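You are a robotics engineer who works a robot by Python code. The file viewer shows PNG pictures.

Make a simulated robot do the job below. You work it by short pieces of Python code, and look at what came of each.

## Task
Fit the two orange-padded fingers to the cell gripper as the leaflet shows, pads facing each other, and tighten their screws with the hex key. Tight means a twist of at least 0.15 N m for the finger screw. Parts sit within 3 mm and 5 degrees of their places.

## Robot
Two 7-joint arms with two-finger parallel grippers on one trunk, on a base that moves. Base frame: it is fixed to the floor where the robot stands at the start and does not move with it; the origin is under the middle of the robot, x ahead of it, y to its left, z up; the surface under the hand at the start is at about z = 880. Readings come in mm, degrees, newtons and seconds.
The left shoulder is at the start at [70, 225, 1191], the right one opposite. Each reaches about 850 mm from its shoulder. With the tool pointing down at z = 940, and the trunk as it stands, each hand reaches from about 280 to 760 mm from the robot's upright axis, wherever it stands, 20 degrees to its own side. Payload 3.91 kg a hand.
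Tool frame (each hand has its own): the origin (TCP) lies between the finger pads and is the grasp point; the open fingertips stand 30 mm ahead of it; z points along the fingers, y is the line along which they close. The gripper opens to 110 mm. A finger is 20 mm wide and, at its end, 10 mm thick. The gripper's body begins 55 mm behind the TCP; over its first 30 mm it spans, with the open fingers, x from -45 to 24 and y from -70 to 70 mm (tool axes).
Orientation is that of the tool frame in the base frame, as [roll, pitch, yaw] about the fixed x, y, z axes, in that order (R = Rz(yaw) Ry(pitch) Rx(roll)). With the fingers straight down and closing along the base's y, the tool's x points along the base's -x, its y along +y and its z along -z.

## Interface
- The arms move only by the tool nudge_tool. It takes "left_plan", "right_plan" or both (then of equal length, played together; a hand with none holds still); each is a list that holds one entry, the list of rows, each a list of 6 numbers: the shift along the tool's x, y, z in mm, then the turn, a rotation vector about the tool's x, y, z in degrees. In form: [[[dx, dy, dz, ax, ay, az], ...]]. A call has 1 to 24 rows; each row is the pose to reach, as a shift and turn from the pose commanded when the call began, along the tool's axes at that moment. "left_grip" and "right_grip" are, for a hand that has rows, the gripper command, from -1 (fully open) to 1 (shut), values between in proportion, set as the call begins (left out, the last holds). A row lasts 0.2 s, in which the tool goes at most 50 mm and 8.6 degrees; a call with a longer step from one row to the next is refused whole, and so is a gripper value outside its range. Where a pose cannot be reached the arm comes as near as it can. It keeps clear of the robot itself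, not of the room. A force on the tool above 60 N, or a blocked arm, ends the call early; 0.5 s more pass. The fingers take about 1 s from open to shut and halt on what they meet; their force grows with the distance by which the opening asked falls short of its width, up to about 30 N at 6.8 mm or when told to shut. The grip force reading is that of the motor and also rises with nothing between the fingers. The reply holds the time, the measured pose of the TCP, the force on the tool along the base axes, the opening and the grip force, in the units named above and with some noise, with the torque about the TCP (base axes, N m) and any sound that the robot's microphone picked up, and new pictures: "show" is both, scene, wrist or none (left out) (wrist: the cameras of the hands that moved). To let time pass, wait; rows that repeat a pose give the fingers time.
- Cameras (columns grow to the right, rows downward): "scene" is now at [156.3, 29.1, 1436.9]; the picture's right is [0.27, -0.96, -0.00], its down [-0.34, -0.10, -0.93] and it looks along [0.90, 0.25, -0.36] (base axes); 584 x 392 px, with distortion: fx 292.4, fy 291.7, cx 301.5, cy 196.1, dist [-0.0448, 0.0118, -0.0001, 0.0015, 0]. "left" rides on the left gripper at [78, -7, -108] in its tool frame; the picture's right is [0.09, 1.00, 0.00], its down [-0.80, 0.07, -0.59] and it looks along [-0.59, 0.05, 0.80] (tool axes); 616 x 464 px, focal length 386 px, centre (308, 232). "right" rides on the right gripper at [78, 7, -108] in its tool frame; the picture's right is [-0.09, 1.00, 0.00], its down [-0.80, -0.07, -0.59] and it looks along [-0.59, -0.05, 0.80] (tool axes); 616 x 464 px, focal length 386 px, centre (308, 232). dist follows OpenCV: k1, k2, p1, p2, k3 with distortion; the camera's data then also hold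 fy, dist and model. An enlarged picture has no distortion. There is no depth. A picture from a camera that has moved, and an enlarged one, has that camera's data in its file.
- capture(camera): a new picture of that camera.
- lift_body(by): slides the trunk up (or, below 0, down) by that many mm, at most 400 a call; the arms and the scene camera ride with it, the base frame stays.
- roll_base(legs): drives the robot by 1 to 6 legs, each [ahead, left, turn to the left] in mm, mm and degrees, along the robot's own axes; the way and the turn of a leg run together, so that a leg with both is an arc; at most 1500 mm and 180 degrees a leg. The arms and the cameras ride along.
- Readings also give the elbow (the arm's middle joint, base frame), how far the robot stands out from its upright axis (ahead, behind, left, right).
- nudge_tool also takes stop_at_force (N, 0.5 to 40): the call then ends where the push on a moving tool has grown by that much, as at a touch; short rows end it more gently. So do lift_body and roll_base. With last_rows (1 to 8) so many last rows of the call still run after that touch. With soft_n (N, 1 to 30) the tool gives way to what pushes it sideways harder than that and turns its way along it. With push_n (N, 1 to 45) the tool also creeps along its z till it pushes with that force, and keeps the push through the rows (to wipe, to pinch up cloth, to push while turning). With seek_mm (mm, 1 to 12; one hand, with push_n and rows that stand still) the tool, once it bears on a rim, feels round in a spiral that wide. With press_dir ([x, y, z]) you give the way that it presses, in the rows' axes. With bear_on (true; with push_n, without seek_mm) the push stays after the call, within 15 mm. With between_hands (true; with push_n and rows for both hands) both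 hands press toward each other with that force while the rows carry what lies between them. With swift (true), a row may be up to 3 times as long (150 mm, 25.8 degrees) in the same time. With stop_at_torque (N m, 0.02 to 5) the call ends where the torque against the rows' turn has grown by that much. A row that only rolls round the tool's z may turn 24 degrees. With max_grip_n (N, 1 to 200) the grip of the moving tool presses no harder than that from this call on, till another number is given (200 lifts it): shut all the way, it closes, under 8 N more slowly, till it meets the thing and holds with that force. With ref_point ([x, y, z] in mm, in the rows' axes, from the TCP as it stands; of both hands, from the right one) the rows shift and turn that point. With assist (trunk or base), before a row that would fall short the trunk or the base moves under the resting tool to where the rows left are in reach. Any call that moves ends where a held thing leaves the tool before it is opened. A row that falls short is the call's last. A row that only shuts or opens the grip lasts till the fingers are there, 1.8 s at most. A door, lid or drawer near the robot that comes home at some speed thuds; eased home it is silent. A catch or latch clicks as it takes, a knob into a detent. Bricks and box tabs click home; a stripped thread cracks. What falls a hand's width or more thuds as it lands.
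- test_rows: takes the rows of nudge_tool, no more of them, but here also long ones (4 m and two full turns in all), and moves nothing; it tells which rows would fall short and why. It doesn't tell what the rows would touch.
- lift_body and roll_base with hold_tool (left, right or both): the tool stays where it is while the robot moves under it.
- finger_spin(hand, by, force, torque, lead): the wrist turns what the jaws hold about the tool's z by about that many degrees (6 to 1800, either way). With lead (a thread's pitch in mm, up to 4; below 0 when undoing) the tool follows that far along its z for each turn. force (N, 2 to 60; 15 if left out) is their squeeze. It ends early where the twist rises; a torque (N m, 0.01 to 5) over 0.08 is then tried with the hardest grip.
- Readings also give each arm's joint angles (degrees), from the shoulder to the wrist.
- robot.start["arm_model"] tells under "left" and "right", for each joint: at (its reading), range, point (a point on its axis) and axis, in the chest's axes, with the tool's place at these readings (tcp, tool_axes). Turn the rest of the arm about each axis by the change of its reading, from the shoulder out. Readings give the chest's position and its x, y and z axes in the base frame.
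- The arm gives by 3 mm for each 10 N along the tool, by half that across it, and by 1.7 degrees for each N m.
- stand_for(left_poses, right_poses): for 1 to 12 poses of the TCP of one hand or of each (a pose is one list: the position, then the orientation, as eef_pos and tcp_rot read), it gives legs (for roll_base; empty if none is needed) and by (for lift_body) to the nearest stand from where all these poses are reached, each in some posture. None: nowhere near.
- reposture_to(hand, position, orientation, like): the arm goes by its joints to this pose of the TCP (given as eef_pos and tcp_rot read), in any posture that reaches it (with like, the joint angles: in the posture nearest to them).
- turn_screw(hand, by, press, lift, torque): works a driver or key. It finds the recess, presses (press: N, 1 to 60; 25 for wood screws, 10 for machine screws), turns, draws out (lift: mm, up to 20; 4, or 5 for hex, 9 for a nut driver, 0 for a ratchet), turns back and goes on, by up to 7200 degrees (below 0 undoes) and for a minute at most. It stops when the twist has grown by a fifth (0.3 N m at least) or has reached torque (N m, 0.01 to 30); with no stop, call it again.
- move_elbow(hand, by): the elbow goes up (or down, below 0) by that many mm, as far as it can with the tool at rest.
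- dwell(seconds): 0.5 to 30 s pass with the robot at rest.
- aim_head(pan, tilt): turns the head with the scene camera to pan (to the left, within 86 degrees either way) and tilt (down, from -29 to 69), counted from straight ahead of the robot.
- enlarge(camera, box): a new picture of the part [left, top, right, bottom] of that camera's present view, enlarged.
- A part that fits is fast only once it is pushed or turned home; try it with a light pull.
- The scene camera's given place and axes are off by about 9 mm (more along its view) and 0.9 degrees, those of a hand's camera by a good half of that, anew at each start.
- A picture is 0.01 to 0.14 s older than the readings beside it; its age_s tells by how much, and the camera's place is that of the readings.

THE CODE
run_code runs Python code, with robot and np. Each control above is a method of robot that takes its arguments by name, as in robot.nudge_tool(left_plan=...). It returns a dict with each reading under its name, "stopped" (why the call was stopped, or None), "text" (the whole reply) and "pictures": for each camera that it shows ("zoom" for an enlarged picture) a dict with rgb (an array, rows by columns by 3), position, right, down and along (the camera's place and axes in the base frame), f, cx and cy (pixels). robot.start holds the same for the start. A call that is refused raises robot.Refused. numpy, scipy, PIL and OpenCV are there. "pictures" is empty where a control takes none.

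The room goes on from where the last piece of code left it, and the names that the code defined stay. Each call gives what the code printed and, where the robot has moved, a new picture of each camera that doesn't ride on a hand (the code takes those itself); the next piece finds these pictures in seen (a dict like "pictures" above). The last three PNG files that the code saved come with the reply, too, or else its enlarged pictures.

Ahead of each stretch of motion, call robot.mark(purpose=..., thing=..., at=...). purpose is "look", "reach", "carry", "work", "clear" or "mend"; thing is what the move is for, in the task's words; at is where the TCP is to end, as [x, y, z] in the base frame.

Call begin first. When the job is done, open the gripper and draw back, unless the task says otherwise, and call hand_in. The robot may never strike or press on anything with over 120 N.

Request:
begin()

```text
The code runs in /workdir/runs/start0.
time: 0.0
left_eef_pos: [431.8, 274.7, 1193.2]
left_tcp_rot: [-180.0, 0.0, -179.9]
left_force: [-0.1, -0.6, -0.5]
left_moment: [-0.02, -0.02, 0.04]
left_width: 110.2
left_grasp_force: 0.0
left_joint angles: [-13.8, 146.3, 33.9, 102.3, -82.7, 54.2, 130.9]
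left_elbow: [146.2, 380.2, 1433.8]
right_eef_pos: [486.4, -156.4, 1213.7]
right_tcp_rot: [-179.9, -0.1, 179.9]
right_force: [1.5, 0.1, -0.2]
right_moment: [0.0, -0.01, 0.0]
right_width: 110.3
right_grasp_force: 0.0
right_joint angles: [152.3, 16.8, -132.9, 85.0, -83.8, 58.7, 137.7]
right_elbow: [216.7, -298.8, 1440.5]
trunk travel left (down, up): [-686.0, 254.0]
robot x, y, heading: [1.7, -1.8, -0.0]
stands out: [540.0, 265.0, 463.0, 375.0]
chest position: [4.8, 0.5, 1191.1]
chest axes: [[1.0, 0.0, -0.0036], [0.0, 1.0, -0.0006], [0.0036, 0.0006, 1.0]]
head pan, tilt: [15.6, 20.8]
at 0 s; pictures: scene
```

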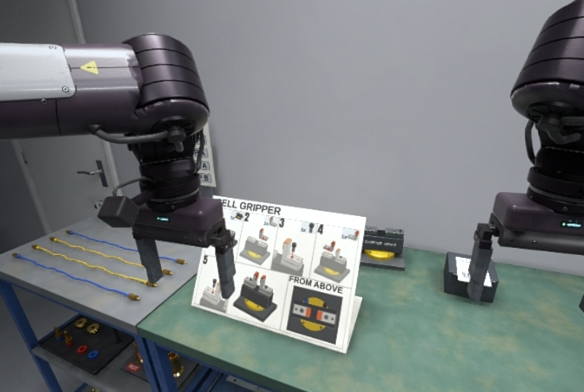

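```python
from PIL import Image
import cv2, json
def save(p,name):
    Image.fromarray(np.asarray(p['rgb']).astype(np.uint8)).save(name)
print(robot.start.keys())
r=robot.enlarge(camera='scene',box=[190,190,370,360]); save(r['pictures']['zoom'],'a.png'); print(r['text'])
r=robot.capture(camera='left'); save(r['pictures']['left'],'b.png')
r=robot.capture(camera='right'); save(r['pictures']['right'],'c.png')
print(r['text']); print({k:v for k,v in r['pictures']['right'].items() if k!='rgb'})
print(robot.start['arm_model'])
```

```text
dict_keys(['stopped', 'text', 'time', 'left_eef_pos', 'left_tcp_rot', 'left_force', 'left_moment', 'left_width', 'left_grasp_force', 'left_joint angles', 'left_elbow', 'right_eef_pos', 'right_tcp_rot', 'right_force', 'right_moment', 'right_width', 'right_grasp_force', 'right_joint angles', 'right_elbow', 'trunk travel left (down, up)', 'robot x, y, heading', 'stands out', 'chest position', 'chest axes', 'head pan, tilt', 'pictures', 'arm_model'])
2.25 times; it has an f, cx and cy of its own
taken
{'position': array([ 409.7, -149.5, 1322.6]), 'right': array([8.800e-02, 9.961e-01, 4.000e-04]), 'down': array([ 0.8005, -0.071 ,  0.5951]), 'along': array([ 0.5928, -0.0521, -0.8037]), 'f': 385.7, 'cx': 308.0, 'cy': 232.0, 'age_s': 0.037}
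{'left': {'at': [-13.76, 146.32, 33.89, 102.33, -82.74, 54.16, 130.87], 'range': [[-66.0, 170.0], [-23.0, 147.0], [-147.0, 147.0], [2.0, 144.0], [-84.0, 84.0], [-115.0, 115.0], [-172.0, 172.0]], 'point': [[65.7, 154.3, 0.5], [65.7, 224.3, 0.6], [83.3, 274.2, 73.4], [141.8, 381.2, 245.5], [382.4, 227.1, 242.0], [422.4, 273.1, 198.3], [422.8, 273.2, 143.3]], 'axis': [[0.0, -1.0, -0.0006], [0.9722, 0.0001, -0.2343], [-0.195, -0.554, -0.8093], [0.4342, 0.6911, -0.5777], [-0.3782, -0.4422, -0.8133], [-0.7561, 0.6545, -0.0042], [-0.0062, -0.0007, 1.0]], 'slides': [False, False, False, False, False, False, False], 'tcp': [423.6, 273.3, 8.3], 'tool_axes': [[-1.0, 0.0002, -0.0062], [0.0002, 1.0, 0.0007], [0.0062, 0.0007, -1.0]]}, 'right': {'at': [152.34, 16.78, -132.94, 84.99, -83.75, 58.75, 137.72], 'range': [[-66.0, 170.0], [-23.0, 147.0], [-147.0, 147.0], [2.0, 144.0], [-84.0, 84.0], [-115.0, 115.0], [-172.0, 172.0]], 'point': [[65.7, -155.7, 0.3], [65.7, -225.7, 0.3], [105.4, -251.7, 76.7], [212.2, -298.5, 252.6], [430.0, -113.6, 255.1], [477.7, -156.7, 216.4], [478.1, -156.7, 161.4]], 'axis': [[0.0, -1.0, -0.0006], [0.8873, 0.0003, -0.4611], [0.4415, -0.2893, 0.8494], [-0.5589, 0.6519, 0.5125], [0.3785, -0.3494, 0.8571], [0.6726, 0.74, 0.0046], [0.0063, 0.0005, -1.0]], 'slides': [False, False, False, False, False, False, False], 'tcp': [478.9, -156.6, 26.5], 'tool_axes': [[-1.0, -0.0002, -0.0063], [-0.0002, 1.0, 0.0005], [0.0063, 0.0005, -1.0]]}}
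at 0 s; pictures: a.png, b.png, c.png
```

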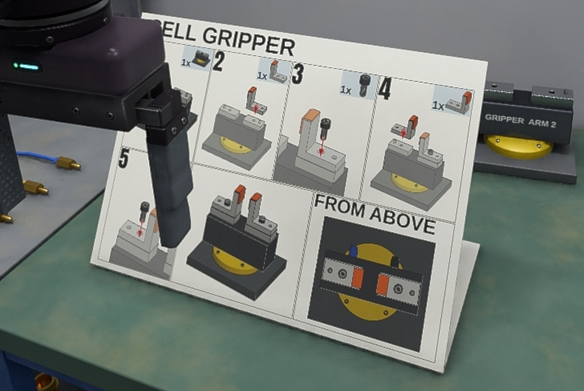

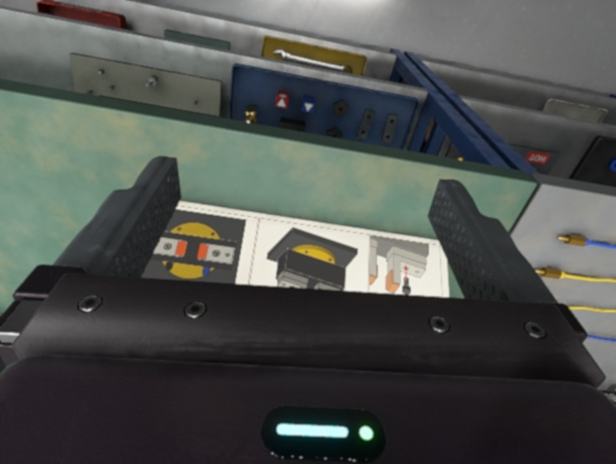

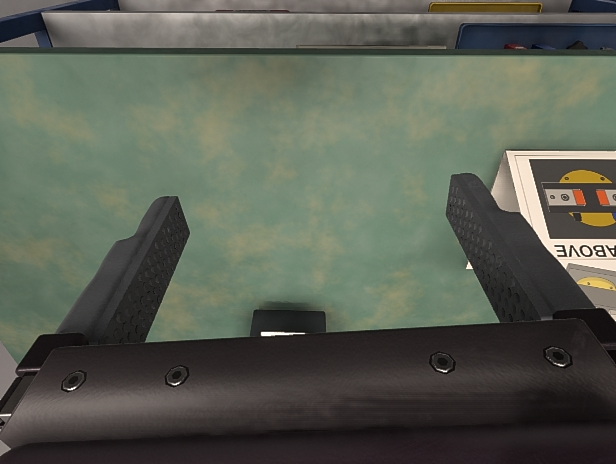

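```python
r=robot.enlarge(camera='scene',box=[240,205,330,280]); save(r['pictures']['zoom'],'a.png')
r=robot.enlarge(camera='scene',box=[280,270,370,345]); save(r['pictures']['zoom'],'b.png')
r=robot.enlarge(camera='scene',box=[195,250,295,330]); save(r['pictures']['zoom'],'c.png')
```

```text
at 0 s; pictures: a.png, b.png, c.png
```

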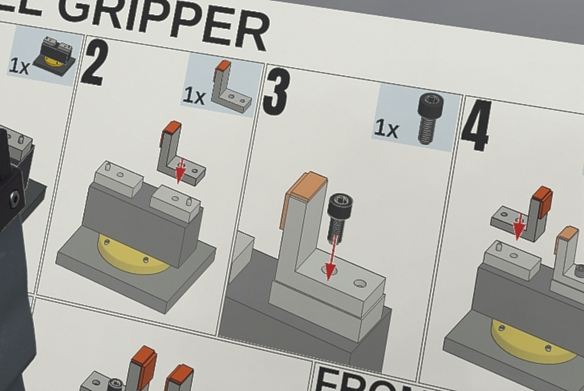

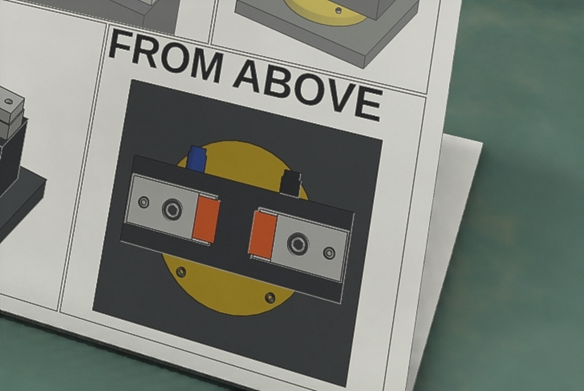

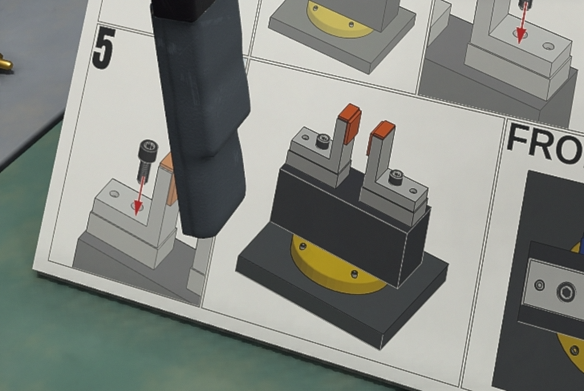

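```python
robot.mark(purpose='look',thing='cell gripper, fingers, screws and hex key',at=[486,-156,1214])
r=robot.aim_head(pan=-15,tilt=35); print(r['text'])
```

```text
time: 1.4
left_eef_pos: [432.2, 275.1, 1193.5]
left_tcp_rot: [-179.9, 0.0, -179.9]
left_force: [0.0, -0.1, -0.1]
left_moment: [0.02, 0.01, 0.02]
left_width: 110.2
left_grasp_force: 0.1
left_joint angles: [-13.8, 146.4, 33.8, 102.1, -82.8, 54.3, 130.6]
left_elbow: [149.1, 380.8, 1437.8]
right_eef_pos: [486.7, -156.7, 1213.8]
right_tcp_rot: [-179.8, -0.2, 179.9]
right_force: [0.7, 0.7, 0.2]
right_moment: [0.02, 0.01, 0.01]
right_width: 110.3
right_grasp_force: 0.0
right_joint angles: [152.3, 16.7, -133.1, 84.8, -83.9, 58.9, 137.5]
right_elbow: [219.4, -295.0, 1443.0]
trunk travel left (down, up): [-686.0, 254.0]
robot x, y, heading: [1.7, -1.8, -0.0]
stands out: [541.0, 265.0, 462.0, 375.0]
chest position: [4.8, 0.5, 1191.1]
chest axes: [[1.0, 0.0, -0.0036], [0.0, 1.0, -0.0006], [0.0036, 0.0006, 1.0]]
head pan, tilt: [-15.0, 35.0]
at 1 s; pictures: scene
```

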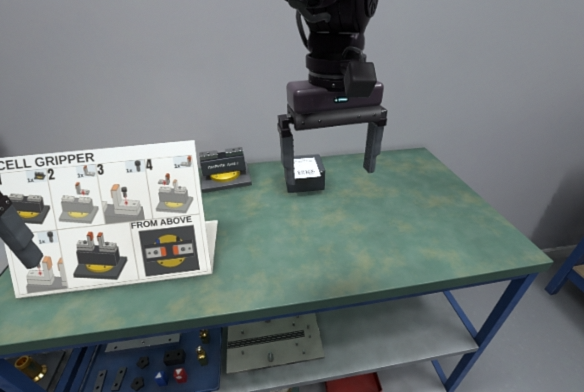

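```python
S0=seen['scene']; print({k:v for k,v in S0.items() if k!='rgb'})
r=robot.enlarge(camera='scene',box=[180,135,270,205]); save(r['pictures']['zoom'],'a.png')
r=robot.enlarge(camera='scene',box=[265,140,355,205]); save(r['pictures']['zoom'],'b.png')
r=robot.enlarge(camera='scene',box=[0,130,230,305]); save(r['pictures']['zoom'],'c.png')
def ray(p,u,v):
    if 'dist' in p and p['dist'] is not None:
        K=np.array([[p['f'],0,p['cx']],[0,p.get('fy',p['f']),p['cy']],[0,0,1.]])
        x,y=cv2.undistortPoints(np.array([[[u,v]]],float),K,np.array(p['dist'],float))[0,0]
    else:
        x,y=(u-p['cx'])/p['f'],(v-p['cy'])/p.get('fy',p['f'])
    d=np.array(p['along'])+x*np.array(p['right'])+y*np.array(p['down'])
    return np.array(p['position'],float),d/np.linalg.norm(d)
def onz(p,u,v,z):
    o,d=ray(p,u,v); return o+d*(z-o[2])/d[2]
for uv in [(225,190),(305,190),(213,273),(17,297),(426,148),(552,263),(0,345),(218,220)]:
    print(uv,onz(S0,*uv,880).round())
```

```text
{'position': array([ 150.3,  -24.6, 1411.5]), 'right': array([-0.258 , -0.9661,  0.0015]), 'down': array([-0.5575,  0.1476, -0.817 ]), 'along': array([ 0.7891, -0.2116, -0.5767]), 'f': 292.4, 'cx': 301.5, 'cy': 196.1, 'fy': 291.7, 'dist': array([-0.0448,  0.0118, -0.0001,  0.0015,  0.    ]), 'model': 'radial', 'age_s': 0.034}
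(225, 190) [975.  13. 880.]
(305, 190) [ 908. -239.  880.]
(213, 273) [632.  57. 880.]
(17, 297) [668. 476. 880.]
(426, 148) [1081. -810.  880.]
(552, 263) [ 449. -735.  880.]
(0, 345) [554. 453. 880.]
(218, 220) [824.  40. 880.]
at 1 s; pictures: a.png, b.png, c.png
```

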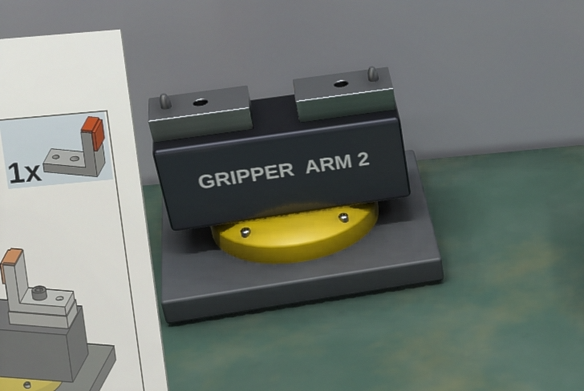

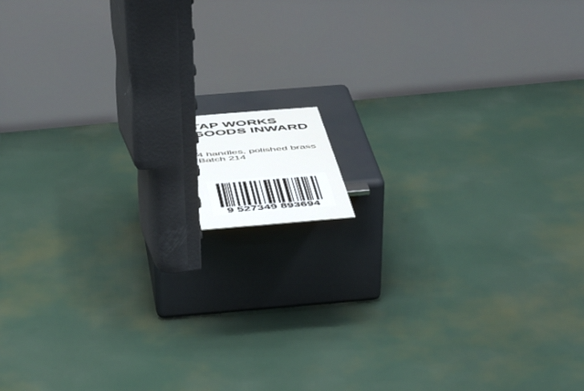

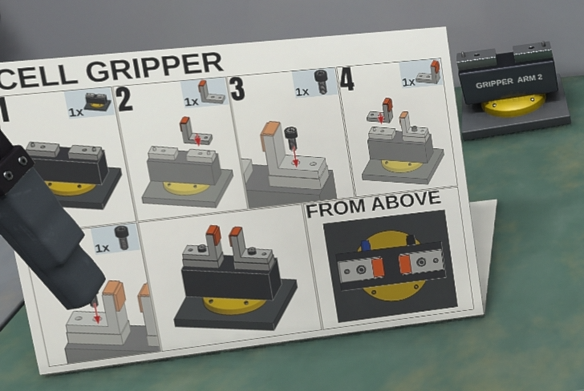

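```python
def tri(obs):
    A=np.zeros((3,3));b=np.zeros(3);R_=[]
    for p,u,v in obs:
        o,d=ray(p,u,v);M=np.eye(3)-np.outer(d,d);A+=M;b+=M@o;R_.append((o,M))
    x=np.linalg.solve(A,b)
    return x,[round(float(np.linalg.norm(M@(x-o))),2) for o,M in R_]
def proj(p,X):
    d=np.array(X,float)-np.array(p['position'])
    c=np.array([d@p['right'],d@p['down'],d@p['along']])
    x,y=c[0]/c[2],c[1]/c[2]
    if 'dist' in p and p['dist'] is not None:
        k1,k2,p1,p2,k3=p['dist'];r2=x*x+y*y;s=1+k1*r2+k2*r2*r2+k3*r2**3
        x,y=x*s+2*p1*x*y+p2*(r2+2*x*x),y*s+p1*(r2+2*y*y)+2*p2*x*y
    return np.array([p['cx']+p['f']*x,p['cy']+p.get('fy',p['f'])*y])
Sa=robot.start['pictures']['scene']
R0=robot.capture(camera='right')['pictures']['right']
L0=robot.capture(camera='left')['pictures']['left']
print('leaflet front right',tri([(S0,213,273),(R0,505,151),(Sa,346,353)]))
print('leaflet back right',tri([(S0,218,220),(R0,466,268),(Sa,362,297)]))
print('leaflet top right',tri([(S0,194,140),(Sa,366,217)]))
print('box',tri([(S0,325,188),(R0,253,311),(Sa,494,303)]))
print('pin',tri([(S0,239.5,148),(Sa,399,228)]))
r=robot.enlarge(camera='scene',box=[60,300,240,392]); save(r['pictures']['zoom'],'a.png')
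r=robot.enlarge(camera='scene',box=[210,290,390,392]); save(r['pictures']['zoom'],'b.png')
print(robot.stand_for(right_poses=[[1020,10,1020,180,0,180]]))
```

```text
leaflet front right (array([618.69318509,  59.05294029, 902.14264231]), [6.76, 4.64, 2.13])
leaflet back right (array([795.68232129,  40.3789284 , 909.45064827]), [6.55, 2.47, 4.14])
leaflet top right (array([ 803.15326844,   51.97343041, 1139.37390793]), [3.14, 3.14])
box (array([ 814.26866074, -268.49279815,  946.95764234]), [5.23, 5.62, 0.88])
pin (array([1207.6241224 ,  -60.14430756,  920.3265708 ]), [7.12, 7.12])
{'stopped': None, 'text': 'legs: [[225.0, 75.0, 0.0], [0.0, 0.0, 60.0]]\nby: 0.0', 'legs': [[225.0, 75.0, 0.0], [0.0, 0.0, 60.0]], 'by': 0.0, 'pictures': {}}
at 1 s; pictures: scene, a.png, b.png
```

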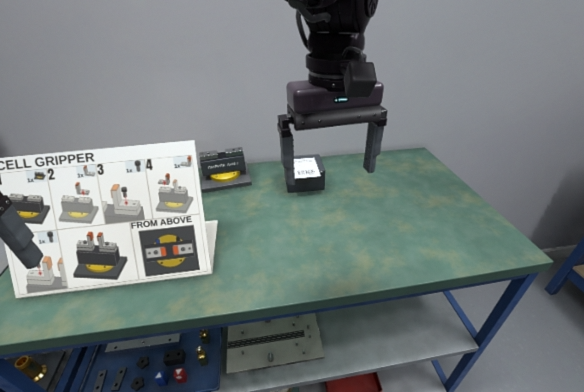

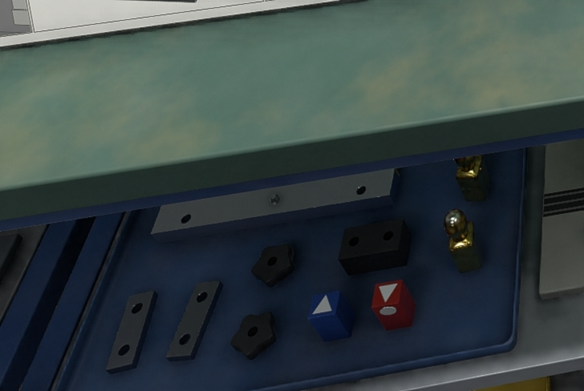

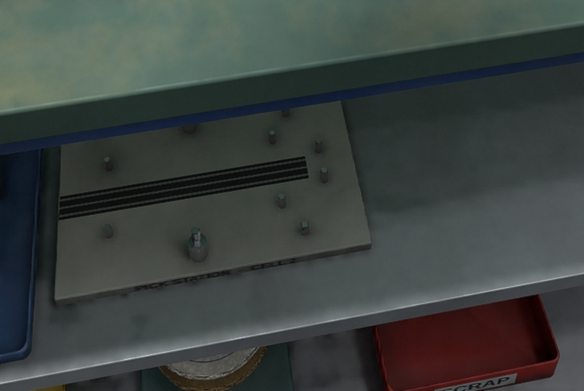

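```python
robot.mark(purpose='look',thing='orange-padded fingers, screws and hex key',at=[486,-156,1460])
r=robot.lift_body(by=245); print(r['text'])
r=robot.aim_head(pan=5,tilt=42)
```

```text
time: 4.9
left_eef_pos: [432.3, 275.0, 1440.0]
left_tcp_rot: [-180.0, 0.0, -179.9]
left_force: [0.2, 0.2, -0.1]
left_moment: [0.01, 0.01, 0.0]
left_width: 110.2
left_grasp_force: 0.0
left_joint angles: [-13.8, 146.3, 33.9, 102.3, -82.8, 54.2, 130.8]
left_elbow: [146.6, 381.9, 1677.9]
right_eef_pos: [487.4, -155.0, 1459.5]
right_tcp_rot: [-179.8, -0.2, 179.9]
right_force: [0.6, -0.5, -0.6]
right_moment: [-0.02, 0.03, 0.0]
right_width: 110.3
right_grasp_force: 0.1
right_joint angles: [152.3, 16.7, -132.9, 84.9, -84.1, 58.8, 137.5]
right_elbow: [218.1, -298.6, 1688.4]
trunk travel left (down, up): [-931.0, 9.0]
robot x, y, heading: [1.7, -1.8, -0.0]
stands out: [541.0, 265.0, 463.0, 375.0]
chest position: [5.8, -0.1, 1434.4]
chest axes: [[1.0, 0.0, -0.0038], [0.0, 1.0, -0.0005], [0.0038, 0.0005, 1.0]]
head pan, tilt: [-15.0, 35.0]
at 6 s; pictures: scene
```

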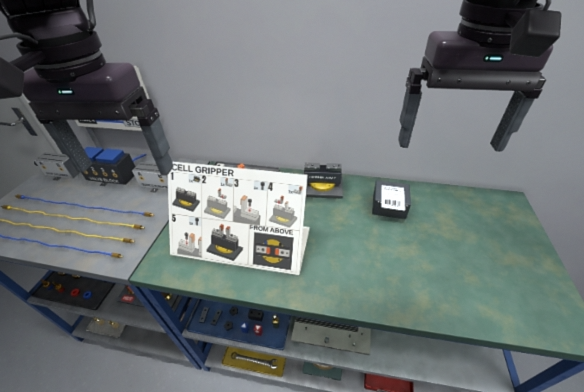

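```python
S1=seen['scene']
r=robot.enlarge(camera='scene',box=[195,135,295,195]); Z1=r['pictures']['zoom']; save(Z1,'a.png')
r=robot.enlarge(camera='scene',box=[280,150,370,210]); Z2=r['pictures']['zoom']; save(Z2,'b.png')
R1=robot.capture(camera='right')['pictures']['right']
L1=robot.capture(camera='left')['pictures']['left']
Image.fromarray(np.hstack([L1['rgb'],R1['rgb']])).save('c.png')
print('leaflet front right',tri([(S0,213,273),(R0,505,151),(S1,299,275)]))
print('leaflet top right',tri([(S0,194,140),(Sa,366,217),(S1,307,174)]))
print('gripper base',tri([(S0,252,185),(S1,343,198)]))
```

```text
leaflet front right (array([618.1000406 ,  57.83667183, 903.22341097]), [6.35, 5.11, 1.85])
leaflet top right (array([ 789.23120468,   50.54303068, 1145.39034761]), [3.2, 3.25, 0.75])
gripper base (array([1011.79265072,  -79.37770474,  861.15353133]), [1.0, 1.0])
at 6 s; pictures: a.png, b.png, c.png
```

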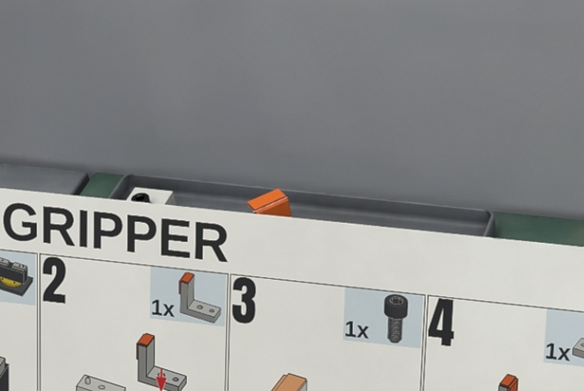

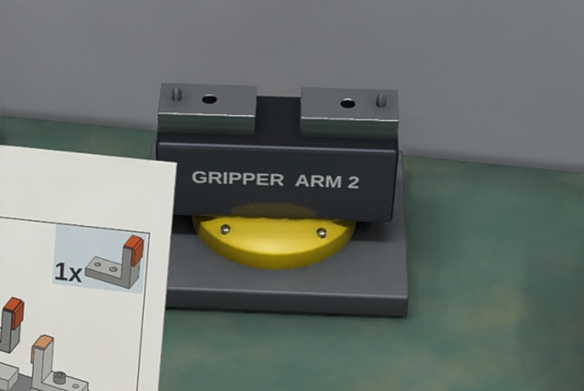

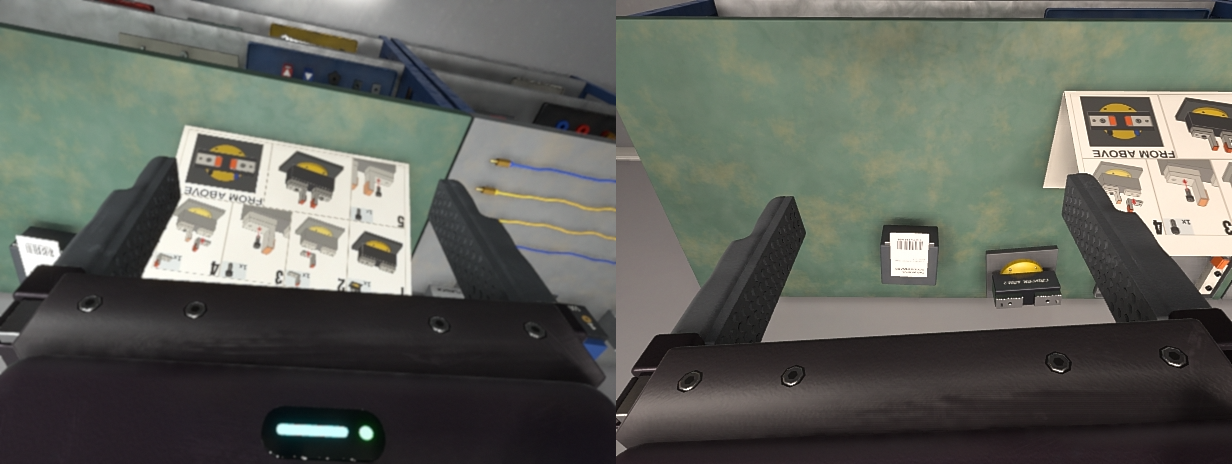

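```python
r=robot.enlarge(camera='right',box=[355,235,465,318]); Z3=r['pictures']['zoom']; save(Z3,'a.png')
r=robot.enlarge(camera='right',box=[466,220,616,333]); Z4=r['pictures']['zoom']; save(Z4,'b.png')
print('wall foot',onz(S0,560,262,0),onz(S0,545,263,0))
for uv in [(200,297),(350,297),(470,297),(10,15),(300,16),(600,20)]:
    print(uv,onz(R1,*uv,880).round())
for uv in [(524,192),(400,181),(135,278),(580,355)]:
    print(uv,onz(S1,*uv,880).round())
for uv in [(125,180),(492,215)]:
    print('tray',uv,onz(Z1,*uv,895).round())
print('leaflet front right',tri([(S0,213,273),(R0,505,151),(S1,299,275),(R1,446,91),(L1,185,125)]))
print('leaflet back right',tri([(S0,218,220),(R0,466,268),(Sa,362,297),(R1,427,188)]))
print('gripper base',tri([(S0,252,185),(S1,343,198),(R1,370,250)]))
```

```text
wall foot [  934.84734524 -1969.31280436     0.        ] [  955.10345529 -1865.23114033     0.        ]
(200, 297) [1093. -483.  880.]
(350, 297) [1126. -105.  880.]
(470, 297) [1151.  196.  880.]
(10, 15) [ 453. -622.  880.]
(300, 16) [ 494. -169.  880.]
(600, 20) [540. 300. 880.]
(524, 192) [1091. -809.  880.]
(400, 181) [1117. -316.  880.]
(135, 278) [577. 551. 880.]
(580, 355) [ 461. -657.  880.]
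tray (125, 180) [1160.  475.  895.]
tray (492, 215) [1141.  192.  895.]
leaflet front right (array([628.31185293,  65.26581946, 887.44050857]), [8.97, 5.04, 6.83, 4.69, 6.56])
leaflet back right (array([803.38550052,  43.63720917, 904.62679012]), [8.97, 1.64, 2.65, 7.4])
gripper base (array([949.89212548, -69.73471266, 909.62366173]), [8.9, 7.42, 9.31])
at 6 s; pictures: a.png, b.png
```

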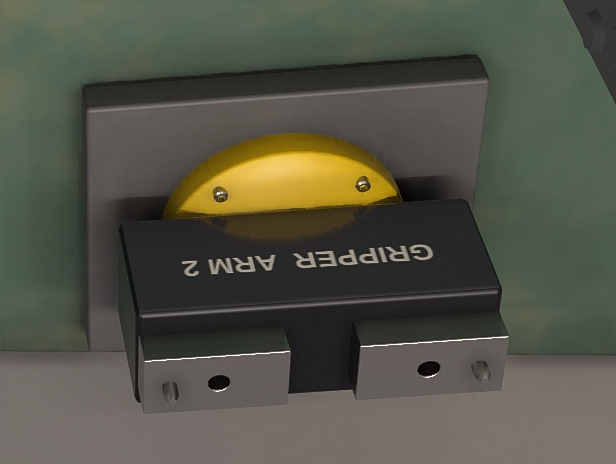

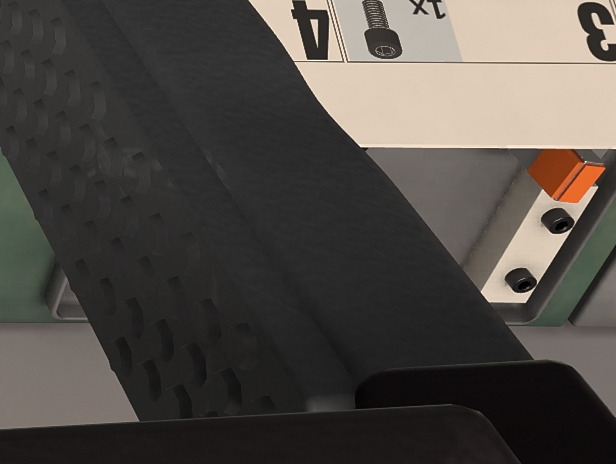

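```python
r=robot.aim_head(pan=5,tilt=69); S2=r['pictures']['scene']; print({k:v for k,v in S2.items() if k!='rgb'})
Image.fromarray(S2['rgb']).resize((1168,784),Image.LANCZOS).save('a.png')
```

```text
{'position': array([ 116.1,    6.3, 1607.9]), 'right': array([ 8.740e-02, -9.962e-01,  3.000e-04]), 'down': array([-0.93  , -0.0816, -0.3585]), 'along': array([ 0.3571,  0.0311, -0.9335]), 'f': 292.4, 'cx': 301.5, 'cy': 196.1, 'fy': 291.7, 'dist': array([-0.0448,  0.0118, -0.0001,  0.0015,  0.    ]), 'model': 'radial', 'age_s': 0.023}
at 7 s; pictures: scene, a.png
```

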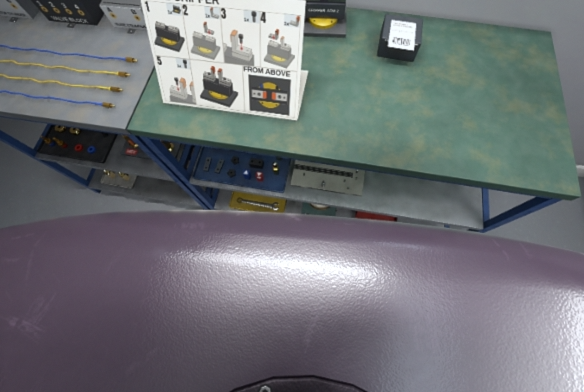

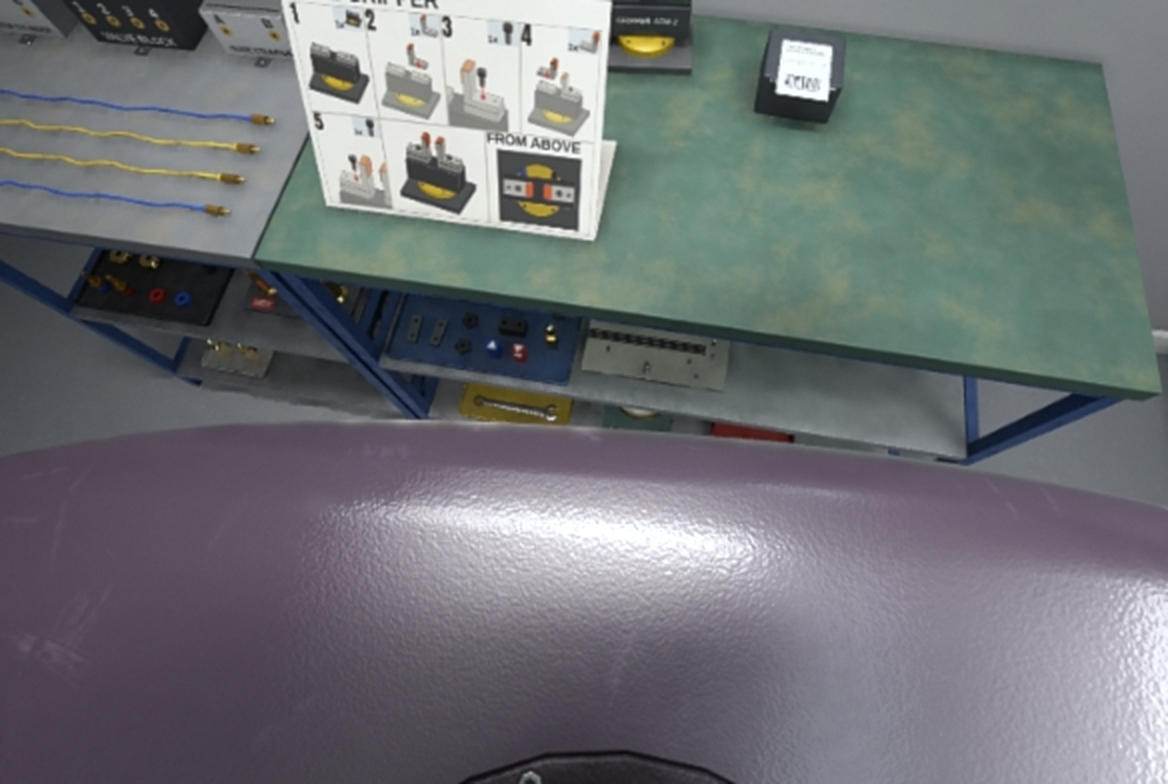

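```python
print('bench front right',tri([(S0,552,263),(S2,580,195)]))
print('bench back right',tri([(S0,426,148),(S2,551,32),(S1,524,192)]))
print('bench front left',tri([(Sa,137,327),(S2,127,130),(S1,132,279),(L1,472,117),(L0,541,183)]))
print('shelf front right',tri([(S0,478,350),(S2,483,228)]))
print('plate corner',tri([(S0,324,357),(S2,363,194),(S1,370,354)]))
print('plate corner',tri([(S0,227,373),(S2,291,186),(S1,291,341)]))
print('yellow tray',tri([(S2,285,210),(S1,282,376),(L1,273,23)]))
for uv in [(127,130),(300,160),(580,195)]: print(onz(S2,*uv,880).round())
for P in ([1050,0,1020],[1090,440,915],[1000,300,915]):
  for yaw in (180,90,-90,0):
    for h in ('left','right'):
        r=robot.stand_for(**{h+'_poses':[P+[180,0,yaw]]}); print(P,yaw,h,r.get('legs'),r.get('by'))
```

```text
bench front right (array([ 451.73982195, -722.01262939,  889.57798673]), [7.97, 7.97])
bench back right (array([1091.67593895, -806.85592972,  878.29290176]), [8.97, 10.94, 2.76])
bench front left (array([576.26297232, 580.32814541, 865.97162331]), [4.49, 6.88, 12.14, 2.67, 8.85])
shelf front right (array([ 466.04343362, -699.84006183,  469.86810959]), [10.76, 10.76])
plate corner (array([ 602.79022222, -224.76300489,  401.61313722]), [4.82, 8.01, 3.42])
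plate corner (array([602.3935847 ,  91.9702143 , 453.20563415]), [1.12, 2.69, 1.64])
yellow tray (array([585.77918602, 149.02445272,  85.50043743]), [24.18, 11.78, 22.63])
[560. 568. 880.]
[502.  44. 880.]
[ 465. -731.  880.]
[1050, 0, 1020] 180 left [[225.0, 0.0, 0.0], [0.0, 0.0, -60.0]] -200.0
[1050, 0, 1020] 180 right [[225.0, 75.0, 0.0], [0.0, 0.0, 60.0]] -200.0
[1050, 0, 1020] 90 left [[225.0, 0.0, 0.0], [0.0, 0.0, -60.0]] -200.0
[1050, 0, 1020] 90 right [[225.0, 75.0, 0.0], [0.0, 0.0, 60.0]] -200.0
[1050, 0, 1020] -90 left [[225.0, 0.0, 0.0], [0.0, 0.0, -60.0]] -200.0
[1050, 0, 1020] -90 right [[225.0, 75.0, 0.0], [0.0, 0.0, 60.0]] -200.0
[1050, 0, 1020] 0 left [[225.0, 0.0, 0.0], [0.0, 0.0, -60.0]] -200.0
[1050, 0, 1020] 0 right [[225.0, 75.0, 0.0], [0.0, 0.0, 60.0]] -200.0
[1090, 440, 915] 180 left None None
[1090, 440, 915] 180 right None None
[1090, 440, 915] 90 left None None
[1090, 440, 915] 90 right None None
[1090, 440, 915] -90 left None None
[1090, 440, 915] -90 right None None
[1090, 440, 915] 0 left None None
[1090, 440, 915] 0 right None None
[1000, 300, 915] 180 left [[225.0, 225.0, 0.0], [0.0, 0.0, -60.0]] -300.0
[1000, 300, 915] 180 right [[225.0, 300.0, 0.0], [0.0, 0.0, 60.0]] -300.0
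[1000, 300, 915] 90 left [[225.0, 225.0, 0.0], [0.0, 0.0, -60.0]] -300.0
[1000, 300, 915] 90 right [[225.0, 300.0, 0.0], [0.0, 0.0, 60.0]] -300.0
[1000, 300, 915] -90 left [[225.0, 225.0, 0.0], [0.0, 0.0, -60.0]] -300.0
[1000, 300, 915] -90 right [[225.0, 300.0, 0.0], [0.0, 0.0, 60.0]] -300.0
[1000, 300, 915] 0 left [[225.0, 225.0, 0.0], [0.0, 0.0, -60.0]] -300.0
[1000, 300, 915] 0 right [[225.0, 300.0, 0.0], [0.0, 0.0, 60.0]] -300.0
at 7 s; pictures: scene
```

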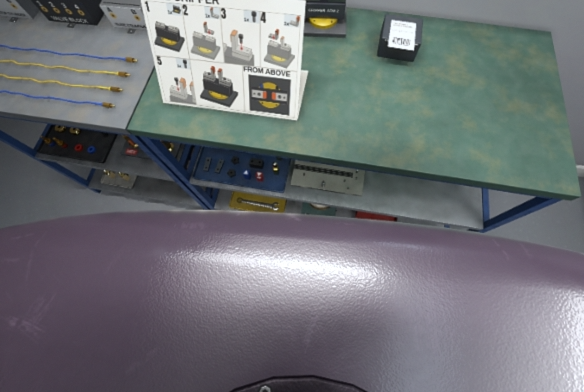

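```python
for P in ([1080,0,1020],[1110,0,1020],[1150,0,1020],[1200,0,1020],[1300,0,1020],[1060,440,915],[1030,440,915],[1090,300,915],[1090,200,915]):
    for h in ('left','right'):
        r=robot.stand_for(**{h+'_poses':[P+[180,0,180]]}); print(P,h,r.get('legs'),r.get('by'))
from scipy.spatial.transform import Rotation as Rot
from scipy.optimize import least_squares
AM=robot.start['arm_model']
def fk(h,q):
    m=AM[h];Rm=np.eye(3);t=np.zeros(3);pts=[]
    for i in range(7):
        p=np.array(m['point'][i]);a=np.array(m['axis'][i]);a=a/np.linalg.norm(a)
        pts.append(Rm@p+t)
        Ri=Rot.from_rotvec(a*np.radians(q[i]-m['at'][i])).as_matrix()
        t=Rm@(p-Ri@p)+t;Rm=Rm@Ri
    return Rm@np.array(m['tcp'])+t,Rm@np.array(m['tool_axes']).T,np.array(pts)
print(fk('left',AM['left']['at']))
print('gripper holes',tri([(Z2,209,99),(Z3,428,368)]),tri([(Z2,348,103),(Z3,218,382)]))
print('base corner',tri([(Z2,407,297),(Z3,87,108)]))
```

```text
[1080, 0, 1020] left [[225.0, 0.0, 0.0], [0.0, 0.0, -60.0]] -200.0
[1080, 0, 1020] right [[225.0, 75.0, 0.0], [0.0, 0.0, 60.0]] -200.0
[1110, 0, 1020] left None None
[1110, 0, 1020] right None None
[1150, 0, 1020] left None None
[1150, 0, 1020] right None None
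[1200, 0, 1020] left None None
[1200, 0, 1020] right None None
[1300, 0, 1020] left None None
[1300, 0, 1020] right None None
[1060, 440, 915] left None None
[1060, 440, 915] right None None
[1030, 440, 915] left [[225.0, 300.0, 0.0], [0.0, 0.0, -60.0]] -300.0
[1030, 440, 915] right [[225.0, 450.0, 0.0], [0.0, 0.0, 60.0]] -300.0
[1090, 300, 915] left None None
[1090, 300, 915] right None None
[1090, 200, 915] left None None
[1090, 200, 915] right None None
(array([423.6, 273.3,   8.3]), array([[-1.0e+00,  2.0e-04,  6.2e-03],
       [ 2.0e-04,  1.0e+00,  7.0e-04],
       [-6.2e-03,  7.0e-04, -1.0e+00]]), array([[ 65.7, 154.3,   0.5],
       [ 65.7, 224.3,   0.6],
       [ 83.3, 274.2,  73.4],
       [141.8, 381.2, 245.5],
       [382.4, 227.1, 242. ],
       [422.4, 273.1, 198.3],
       [422.8, 273.2, 143.3]]))
gripper holes (array([ 991.39811363,   45.18799846, 1030.56460154]), [1.27, 1.27]) (array([ 985.09377926,  -30.19227666, 1037.22644393]), [1.22, 1.22])
base corner (array([921.40321378, -67.48717115, 957.55679364]), [2.49, 2.49])
at 7 s; pictures: scene
```

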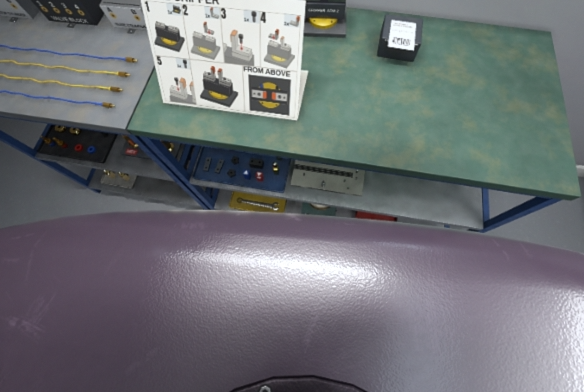

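```python
robot.mark(purpose='reach',thing='first orange-padded finger',at=[740,177,1460])
r=robot.aim_head(pan=-10,tilt=45)
r=robot.roll_base(legs=[[252,332,0]]); print(r['text']); st=r
S3=r['pictures']['scene']
R2=robot.capture(camera='right')['pictures']['right']
L2=robot.capture(camera='left')['pictures']['left']
Image.fromarray(np.hstack([L2['rgb'],R2['rgb']])).save('c.png')
```

```text
time: 11.4
left_eef_pos: [679.8, 600.8, 1441.8]
left_tcp_rot: [179.9, 0.0, 179.6]
left_force: [0.3, -0.2, 0.3]
left_moment: [0.0, 0.03, -0.02]
left_width: 110.2
left_grasp_force: 0.0
left_joint angles: [-13.5, 146.3, 33.9, 102.5, -82.9, 54.3, 130.8]
left_elbow: [398.0, 711.0, 1680.8]
right_eef_pos: [732.5, 170.0, 1460.2]
right_tcp_rot: [179.8, 0.0, 179.7]
right_force: [0.4, 0.1, -0.5]
right_moment: [0.03, 0.01, -0.03]
right_width: 110.3
right_grasp_force: 0.1
right_joint angles: [152.5, 17.0, -132.8, 85.2, -84.1, 58.7, 137.6]
right_elbow: [461.8, 33.0, 1687.2]
trunk travel left (down, up): [-930.0, 10.0]
robot x, y, heading: [251.6, 330.1, -0.4]
stands out: [537.0, 265.0, 459.0, 380.0]
chest position: [251.4, 329.0, 1435.9]
chest axes: [[1.0, -0.0055, -0.002], [0.0055, 1.0, 0.0016], [0.002, -0.0017, 1.0]]
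head pan, tilt: [-10.1, 45.0]
at 11 s; pictures: scene, c.png
```

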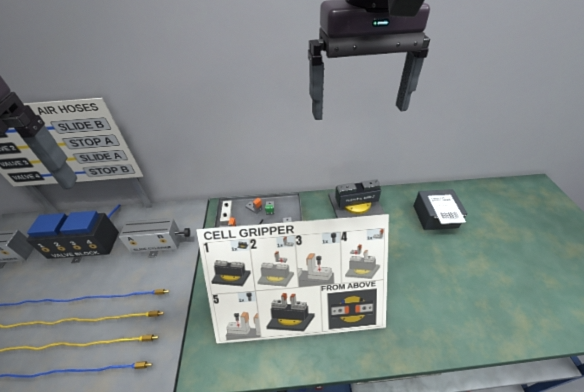

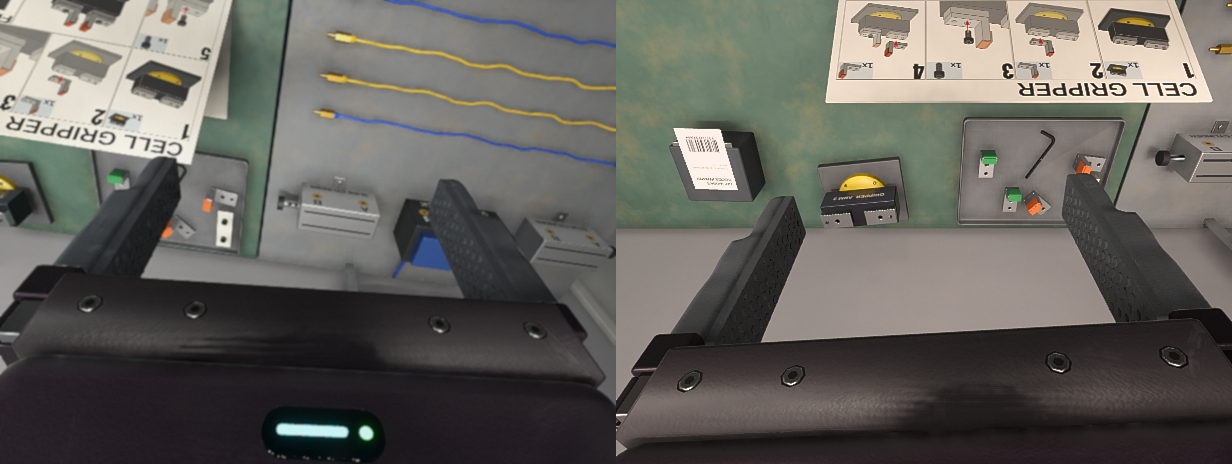

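```python
def zoom(cam,box,name=None):
    p=robot.enlarge(camera=cam,box=[float(x) for x in box])['pictures']['zoom']
    if name: save(p,name)
    return p
ZR=zoom('right',[350,115,500,228],'a.png')
ZL=zoom('left',[135,160,265,258],'b.png')
ZS=zoom('scene',[210,180,307,245],'c.png')
```

```text
at 11 s; pictures: a.png, b.png, c.png
```

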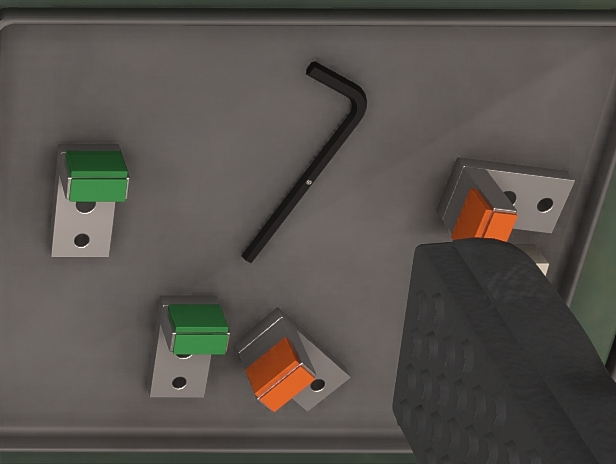

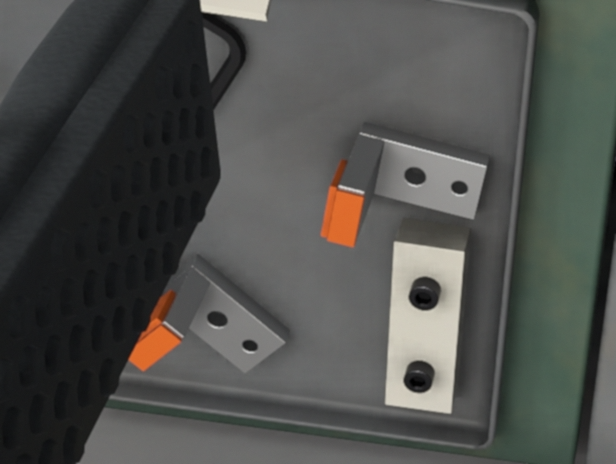

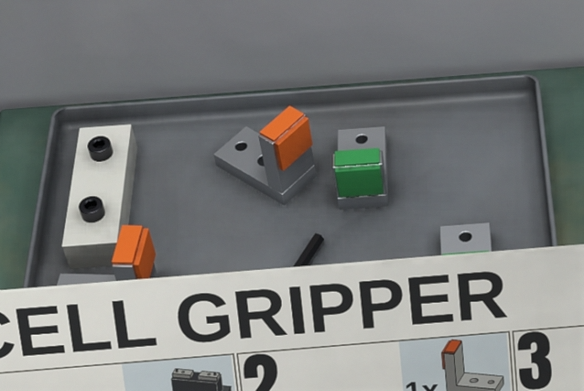

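```python
ZRg=zoom('right',[195,153,299,231],'a.png')
ZSg=zoom('scene',[310,165,407,230],'b.png')
ZRk=zoom('right',[390,118,494,196],'c.png')
```

```text
at 11 s; pictures: a.png, b.png, c.png
```

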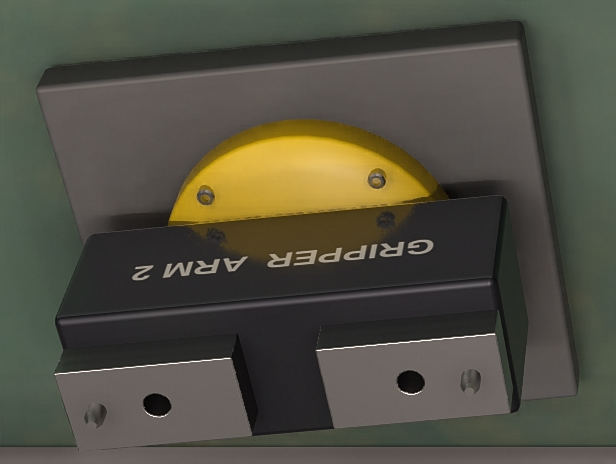

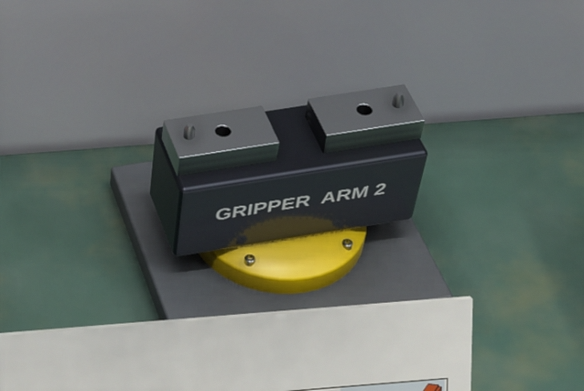

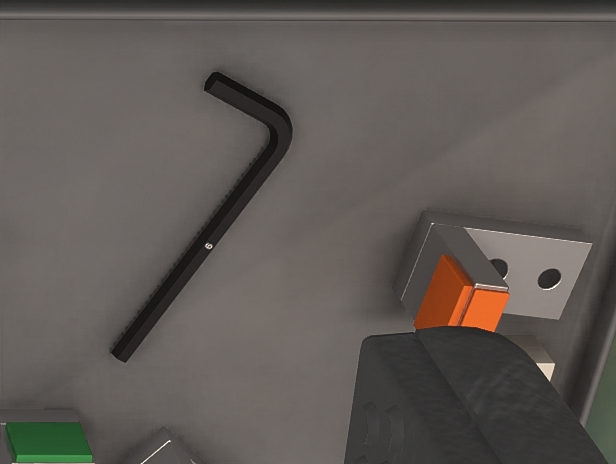

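```python
OBS=[]  # (view id, cam, pic, name, u, v)
def add(vid,cam,p,d):
    for k,(u,v) in d.items(): OBS.append((vid,cam,{kk:vv for kk,vv in p.items() if kk!='rgb'},k,u,v))
add('s1','scene',Z2,dict(hL=(209,99),hR=(348,103),fL=(225,229),fR=(321,233)))
add('r1','right',Z3,dict(hL=(428,368),hR=(218,382),fL=(363,185),fR=(220,195)))
add('r1','right',Z4,dict(s1=(562,224),s2=(524,284)))
add('r2','right',ZRg,dict(hL=(410,382),hR=(157,405),fL=(377,180),fR=(205,196)))
add('s3','scene',ZSg,dict(hL=(223,130),hR=(364,109),fL=(249,260),fR=(347,244)))
add('r2','right',ZR,dict(g1=(82,240),g2=(179,383),A_p=(318,385),B_p=(545,205),kt=(247,258)))
add('l2','left',ZL,dict(A_p=(250,346),A_s=(217,319),B_p=(459,188),s1=(424,297),s2=(418,380)))
add('s3','scene',ZS,dict(g1=(465,237),g2=(361,138),A_p=(241,146),A_s=(263,160),s1=(91,206),s2=(99,145),kt=(318,237)))
CAL={'scene':np.zeros(6),'left':np.zeros(6),'right':np.zeros(6)}
def corr(p,c):
    M=np.array([p['right'],p['down'],p['along']],float).T
    M2=M@Rot.from_rotvec(np.radians(c[3:])).as_matrix()
    q=dict(p);q['position']=np.array(p['position'])+M@c[:3];q['right'],q['down'],q['along']=M2.T
    return q
PTS={}
def ba(extra=None,verbose=True):
    names=sorted({o[3] for o in OBS});vids=sorted({o[0] for o in OBS});cams=['scene','left','right']
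    for n in names:
        if n not in PTS:
            ob=[(o[2],o[4],o[5]) for o in OBS if o[3]==n]
            PTS[n]=tri(ob)[0] if len({o[0] for o in OBS if o[3]==n})>1 else onz(*ob[0],900)
    x0=np.concatenate([CAL[c] for c in cams]+[np.zeros(6*len(vids))]+[PTS[n] for n in names])
    def un(x):
        return {c:x[6*i:6*i+6] for i,c in enumerate(cams)},{v:x[18+6*i:24+6*i] for i,v in enumerate(vids)},{n:x[18+6*len(vids)+3*i:][:3] for i,n in enumerate(names)}
    def f(x):
        C,V,P=un(x);r=[]
        for vid,cam,p,n,u,v in OBS:
            r+=list((proj(corr(p,C[cam]+V[vid]),P[n])-[u,v])/1.2)
        r+=list(C['scene']/[5,5,8,.55,.55,.55])+list(C['left']/[3,3,4,.3,.3,.3])+list(C['right']/[3,3,4,.3,.3,.3])
        for v in vids: r+=list(V[v]/(np.array([.6,.6,.6,.08,.08,.08])*VS.get(v,1)))
        for n in names: r+=list((P[n]-PTS[n])/300)
        if extra: r+=list(extra(C,P))
        return np.array(r)
    s=least_squares(f,x0);C,V,P=un(s.x);CAL.update(C);PTS.update(P)
    sd=np.sqrt(np.diag(np.linalg.inv(s.jac.T@s.jac)));Cs,Vs,Ps=un(sd)
    if verbose:
        print('cost',s.cost,'n',len(OBS))
        for c in cams: print(c,C[c].round(2),Cs[c].round(2))
        for n in names: print(n,P[n].round(1),Ps[n].round(1))
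    return s,V
VS={'s1':2,'r1':2}
s,V=ba()
for v in V: print(v,V[v].round(2))
for uv in [(100,229),(200,229),(320,228.5),(450,229)]: print('back edge',onz(corr(R2,CAL['right']),*uv,880).round())
print(onz(corr(ZRg,CAL['right']),10,446,880),onz(corr(ZRg,CAL['right']),600,447,880))
for uv in [(210,102),(595,102)]: print('leaflet top',onz(corr(R2,CAL['right']),*uv,1135).round())
print(tri([(corr(R2,CAL['right']),210,102),(corr(S3,CAL['scene']),389,214)]),tri([(corr(R2,CAL['right']),595,102),(corr(S3,CAL['scene']),196,229),(corr(L2,CAL['left']),192,164)]))
```

```text
cost 4.08275453422416 n 35
scene [-2.88  1.67  3.78 -0.18 -0.64  0.6 ] [4.22 4.27 4.28 0.29 0.28 0.23]
left [-1.04  0.11 -0.82 -0.04 -0.15 -0.02] [2.78 2.69 3.77 0.24 0.25 0.26]
right [-0.17 -0.14 -0.95  0.09 -0.14 -0.05] [2.66 2.65 3.4  0.23 0.25 0.21]
A_p [1108.4  380.3  897.8] [5.8 3.6 7.4]
A_s [1092.9  368.1  899.8] [6.  3.7 7.7]
B_p [1016.9  476.4  898.9] [5.1 3.5 7.4]
fL [1006.5   46.9  916.4] [4.1 4.1 5.3]
fR [1007.1   -9.9  916.4] [4.1 4.3 5.1]
g1 [1016.5  262.4  896. ] [4.8 3.7 6.7]
g2 [1101.   310.8  897.7] [5.7 3.7 7.3]
hL [1039.8   58.8  986. ] [4.1 4.  5.1]
hR [1041.3  -21.1  985.6] [4.  4.2 4.9]
kt [1036.7  342.3  890.7] [5.2 3.6 7.2]
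s1 [1062.3  462.5  915.1] [5.5 3.6 7.4]
s2 [1108.   457.8  915.1] [5.9 3.6 7.5]
l2 [-0.04  0.   -0.02 -0.   -0.01 -0.  ]
r1 [-0.17  0.14 -0.04 -0.03 -0.07 -0.01]
r2 [ 0.04 -0.04 -0.01  0.01  0.01 -0.  ]
s1 [ 0.22 -0.02  0.11  0.01  0.07  0.01]
s3 [-0.1   0.03 -0.01 -0.01 -0.03  0.01]
back edge [1107. -329.  880.]
back edge [1128. -109.  880.]
back edge [1151.  155.  880.]
back edge [1179.  440.  880.]
[1124.71658782 -115.78364041  880.        ] [1145.66475829  102.74308908  880.        ]
leaflet top [ 781.   54. 1135.]
leaflet top [ 822.  482. 1135.]
(array([ 777.65513793,   56.45113556, 1146.06161922]), [0.35, 0.35]) (array([ 817.36172976,  476.39998525, 1144.21927153]), [0.83, 1.05, 1.39])
at 11 s; pictures: none, as the robot has not moved
```

```python
def Rof(rpy): return Rot.from_euler('xyz',rpy,degrees=True).as_matrix()
def pose(r,h): return np.array(r[h+'_eef_pos'],float),Rof(r[h+'_tcp_rot'])
def draw(p,polys,name=None,scale=1,crop=None,col=(0,255,255)):
    im=np.ascontiguousarray(p['rgb']).copy()
    if scale!=1: im=cv2.resize(im,None,fx=scale,fy=scale,interpolation=cv2.INTER_CUBIC)
    for P in polys:
        uv=(np.array([proj(p,X) for X in P])+.5)*scale-.5
        if len(uv)==1: cv2.drawMarker(im,tuple(int(round(a)) for a in uv[0]),col,cv2.MARKER_CROSS,9,1)
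        else: cv2.polylines(im,[np.round(uv*16).astype(np.int32)],True,col,1,cv2.LINE_AA,4)
    if crop: im=im[int(crop[1]*scale):int(crop[3]*scale),int(crop[0]*scale):int(crop[2]*scale)]
    if name: Image.fromarray(im).save(name)
    return im
def circ(c,r,R=np.eye(3),n=36): return [np.array(c)+R@np.array([r*np.cos(a),r*np.sin(a),0]) for a in np.linspace(0,2*np.pi,n,endpoint=False)]
def handpolys(r,h):
    t,R=pose(r,h)
    box=lambda z:[t+R@np.array([x,y,z]) for x,y in [(-45,-70),(24,-70),(24,70),(-45,70)]]
    return [box(-55),box(-85),circ(t+R@[0,0,-190],50,R),circ(t+R@[0,0,-135],40,R),[t+R@[78,7 if h=='right' else -7,-108]],[t+R@[110,0,-125]]]
def bright(p,g=0.6):
    q=dict(p);q['rgb']=(255*(p['rgb']/255.)**g).astype(np.uint8);return q
draw(bright(corr(Sa,CAL['scene'])),handpolys(robot.start,'left')+handpolys(robot.start,'right'),'a.png',2.5)
draw(bright(corr(S0,CAL['scene'])),handpolys(robot.start,'right'),'b.png',4,crop=(240,0,420,200))
cR,cL,cS=corr(ZR,CAL['right']),corr(ZL,CAL['left']),corr(ZS,CAL['scene'])
print('A top',tri([(cR,287,390),(cS,282,122),(cL,154,350)]))
print('B top',tri([(cL,346,218),(cS,129,246)]))
print('g2 top',tri([(cR,200,344),(cS,358,157)]))
for n,uvs in dict(g1=[(52,256),(109,257)],g2=[(151,397),(204,397)],A=[(350,377),(307,411),(279,317),(240,352)],B=[(574,180),(553,234),(463,165)]).items():
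    print(n,[onz(cR,*uv,898).round(1) for uv in uvs])
```

```text
A top (array([1082.59347159,  353.12158635,  938.38719664]), [0.46, 0.77, 0.44])
B top (array([1011.26807791,  437.82540085,  935.52009205]), [0.08, 0.08])
g2 top (array([1061.30897266,  313.91768691,  924.94276987]), [0.46, 0.46])
g1 [array([1022.8,  247.7,  898. ]), array([1025.9,  274.8,  898. ])]
g2 [array([1108. ,  296.7,  898. ]), array([1110.5,  323.4,  898. ])]
A [array([1105.3,  395.8,  898. ]), array([1124.,  376.,  898.]), array([1066.8,  357.8,  898. ]), array([1085.3,  340. ,  898. ])]
B [array([1005.8,  487.8,  898. ]), array([1033.2,  483. ,  898. ]), array([993.4, 435.8, 898. ])]
at 11 s; pictures: a.png, b.png
```

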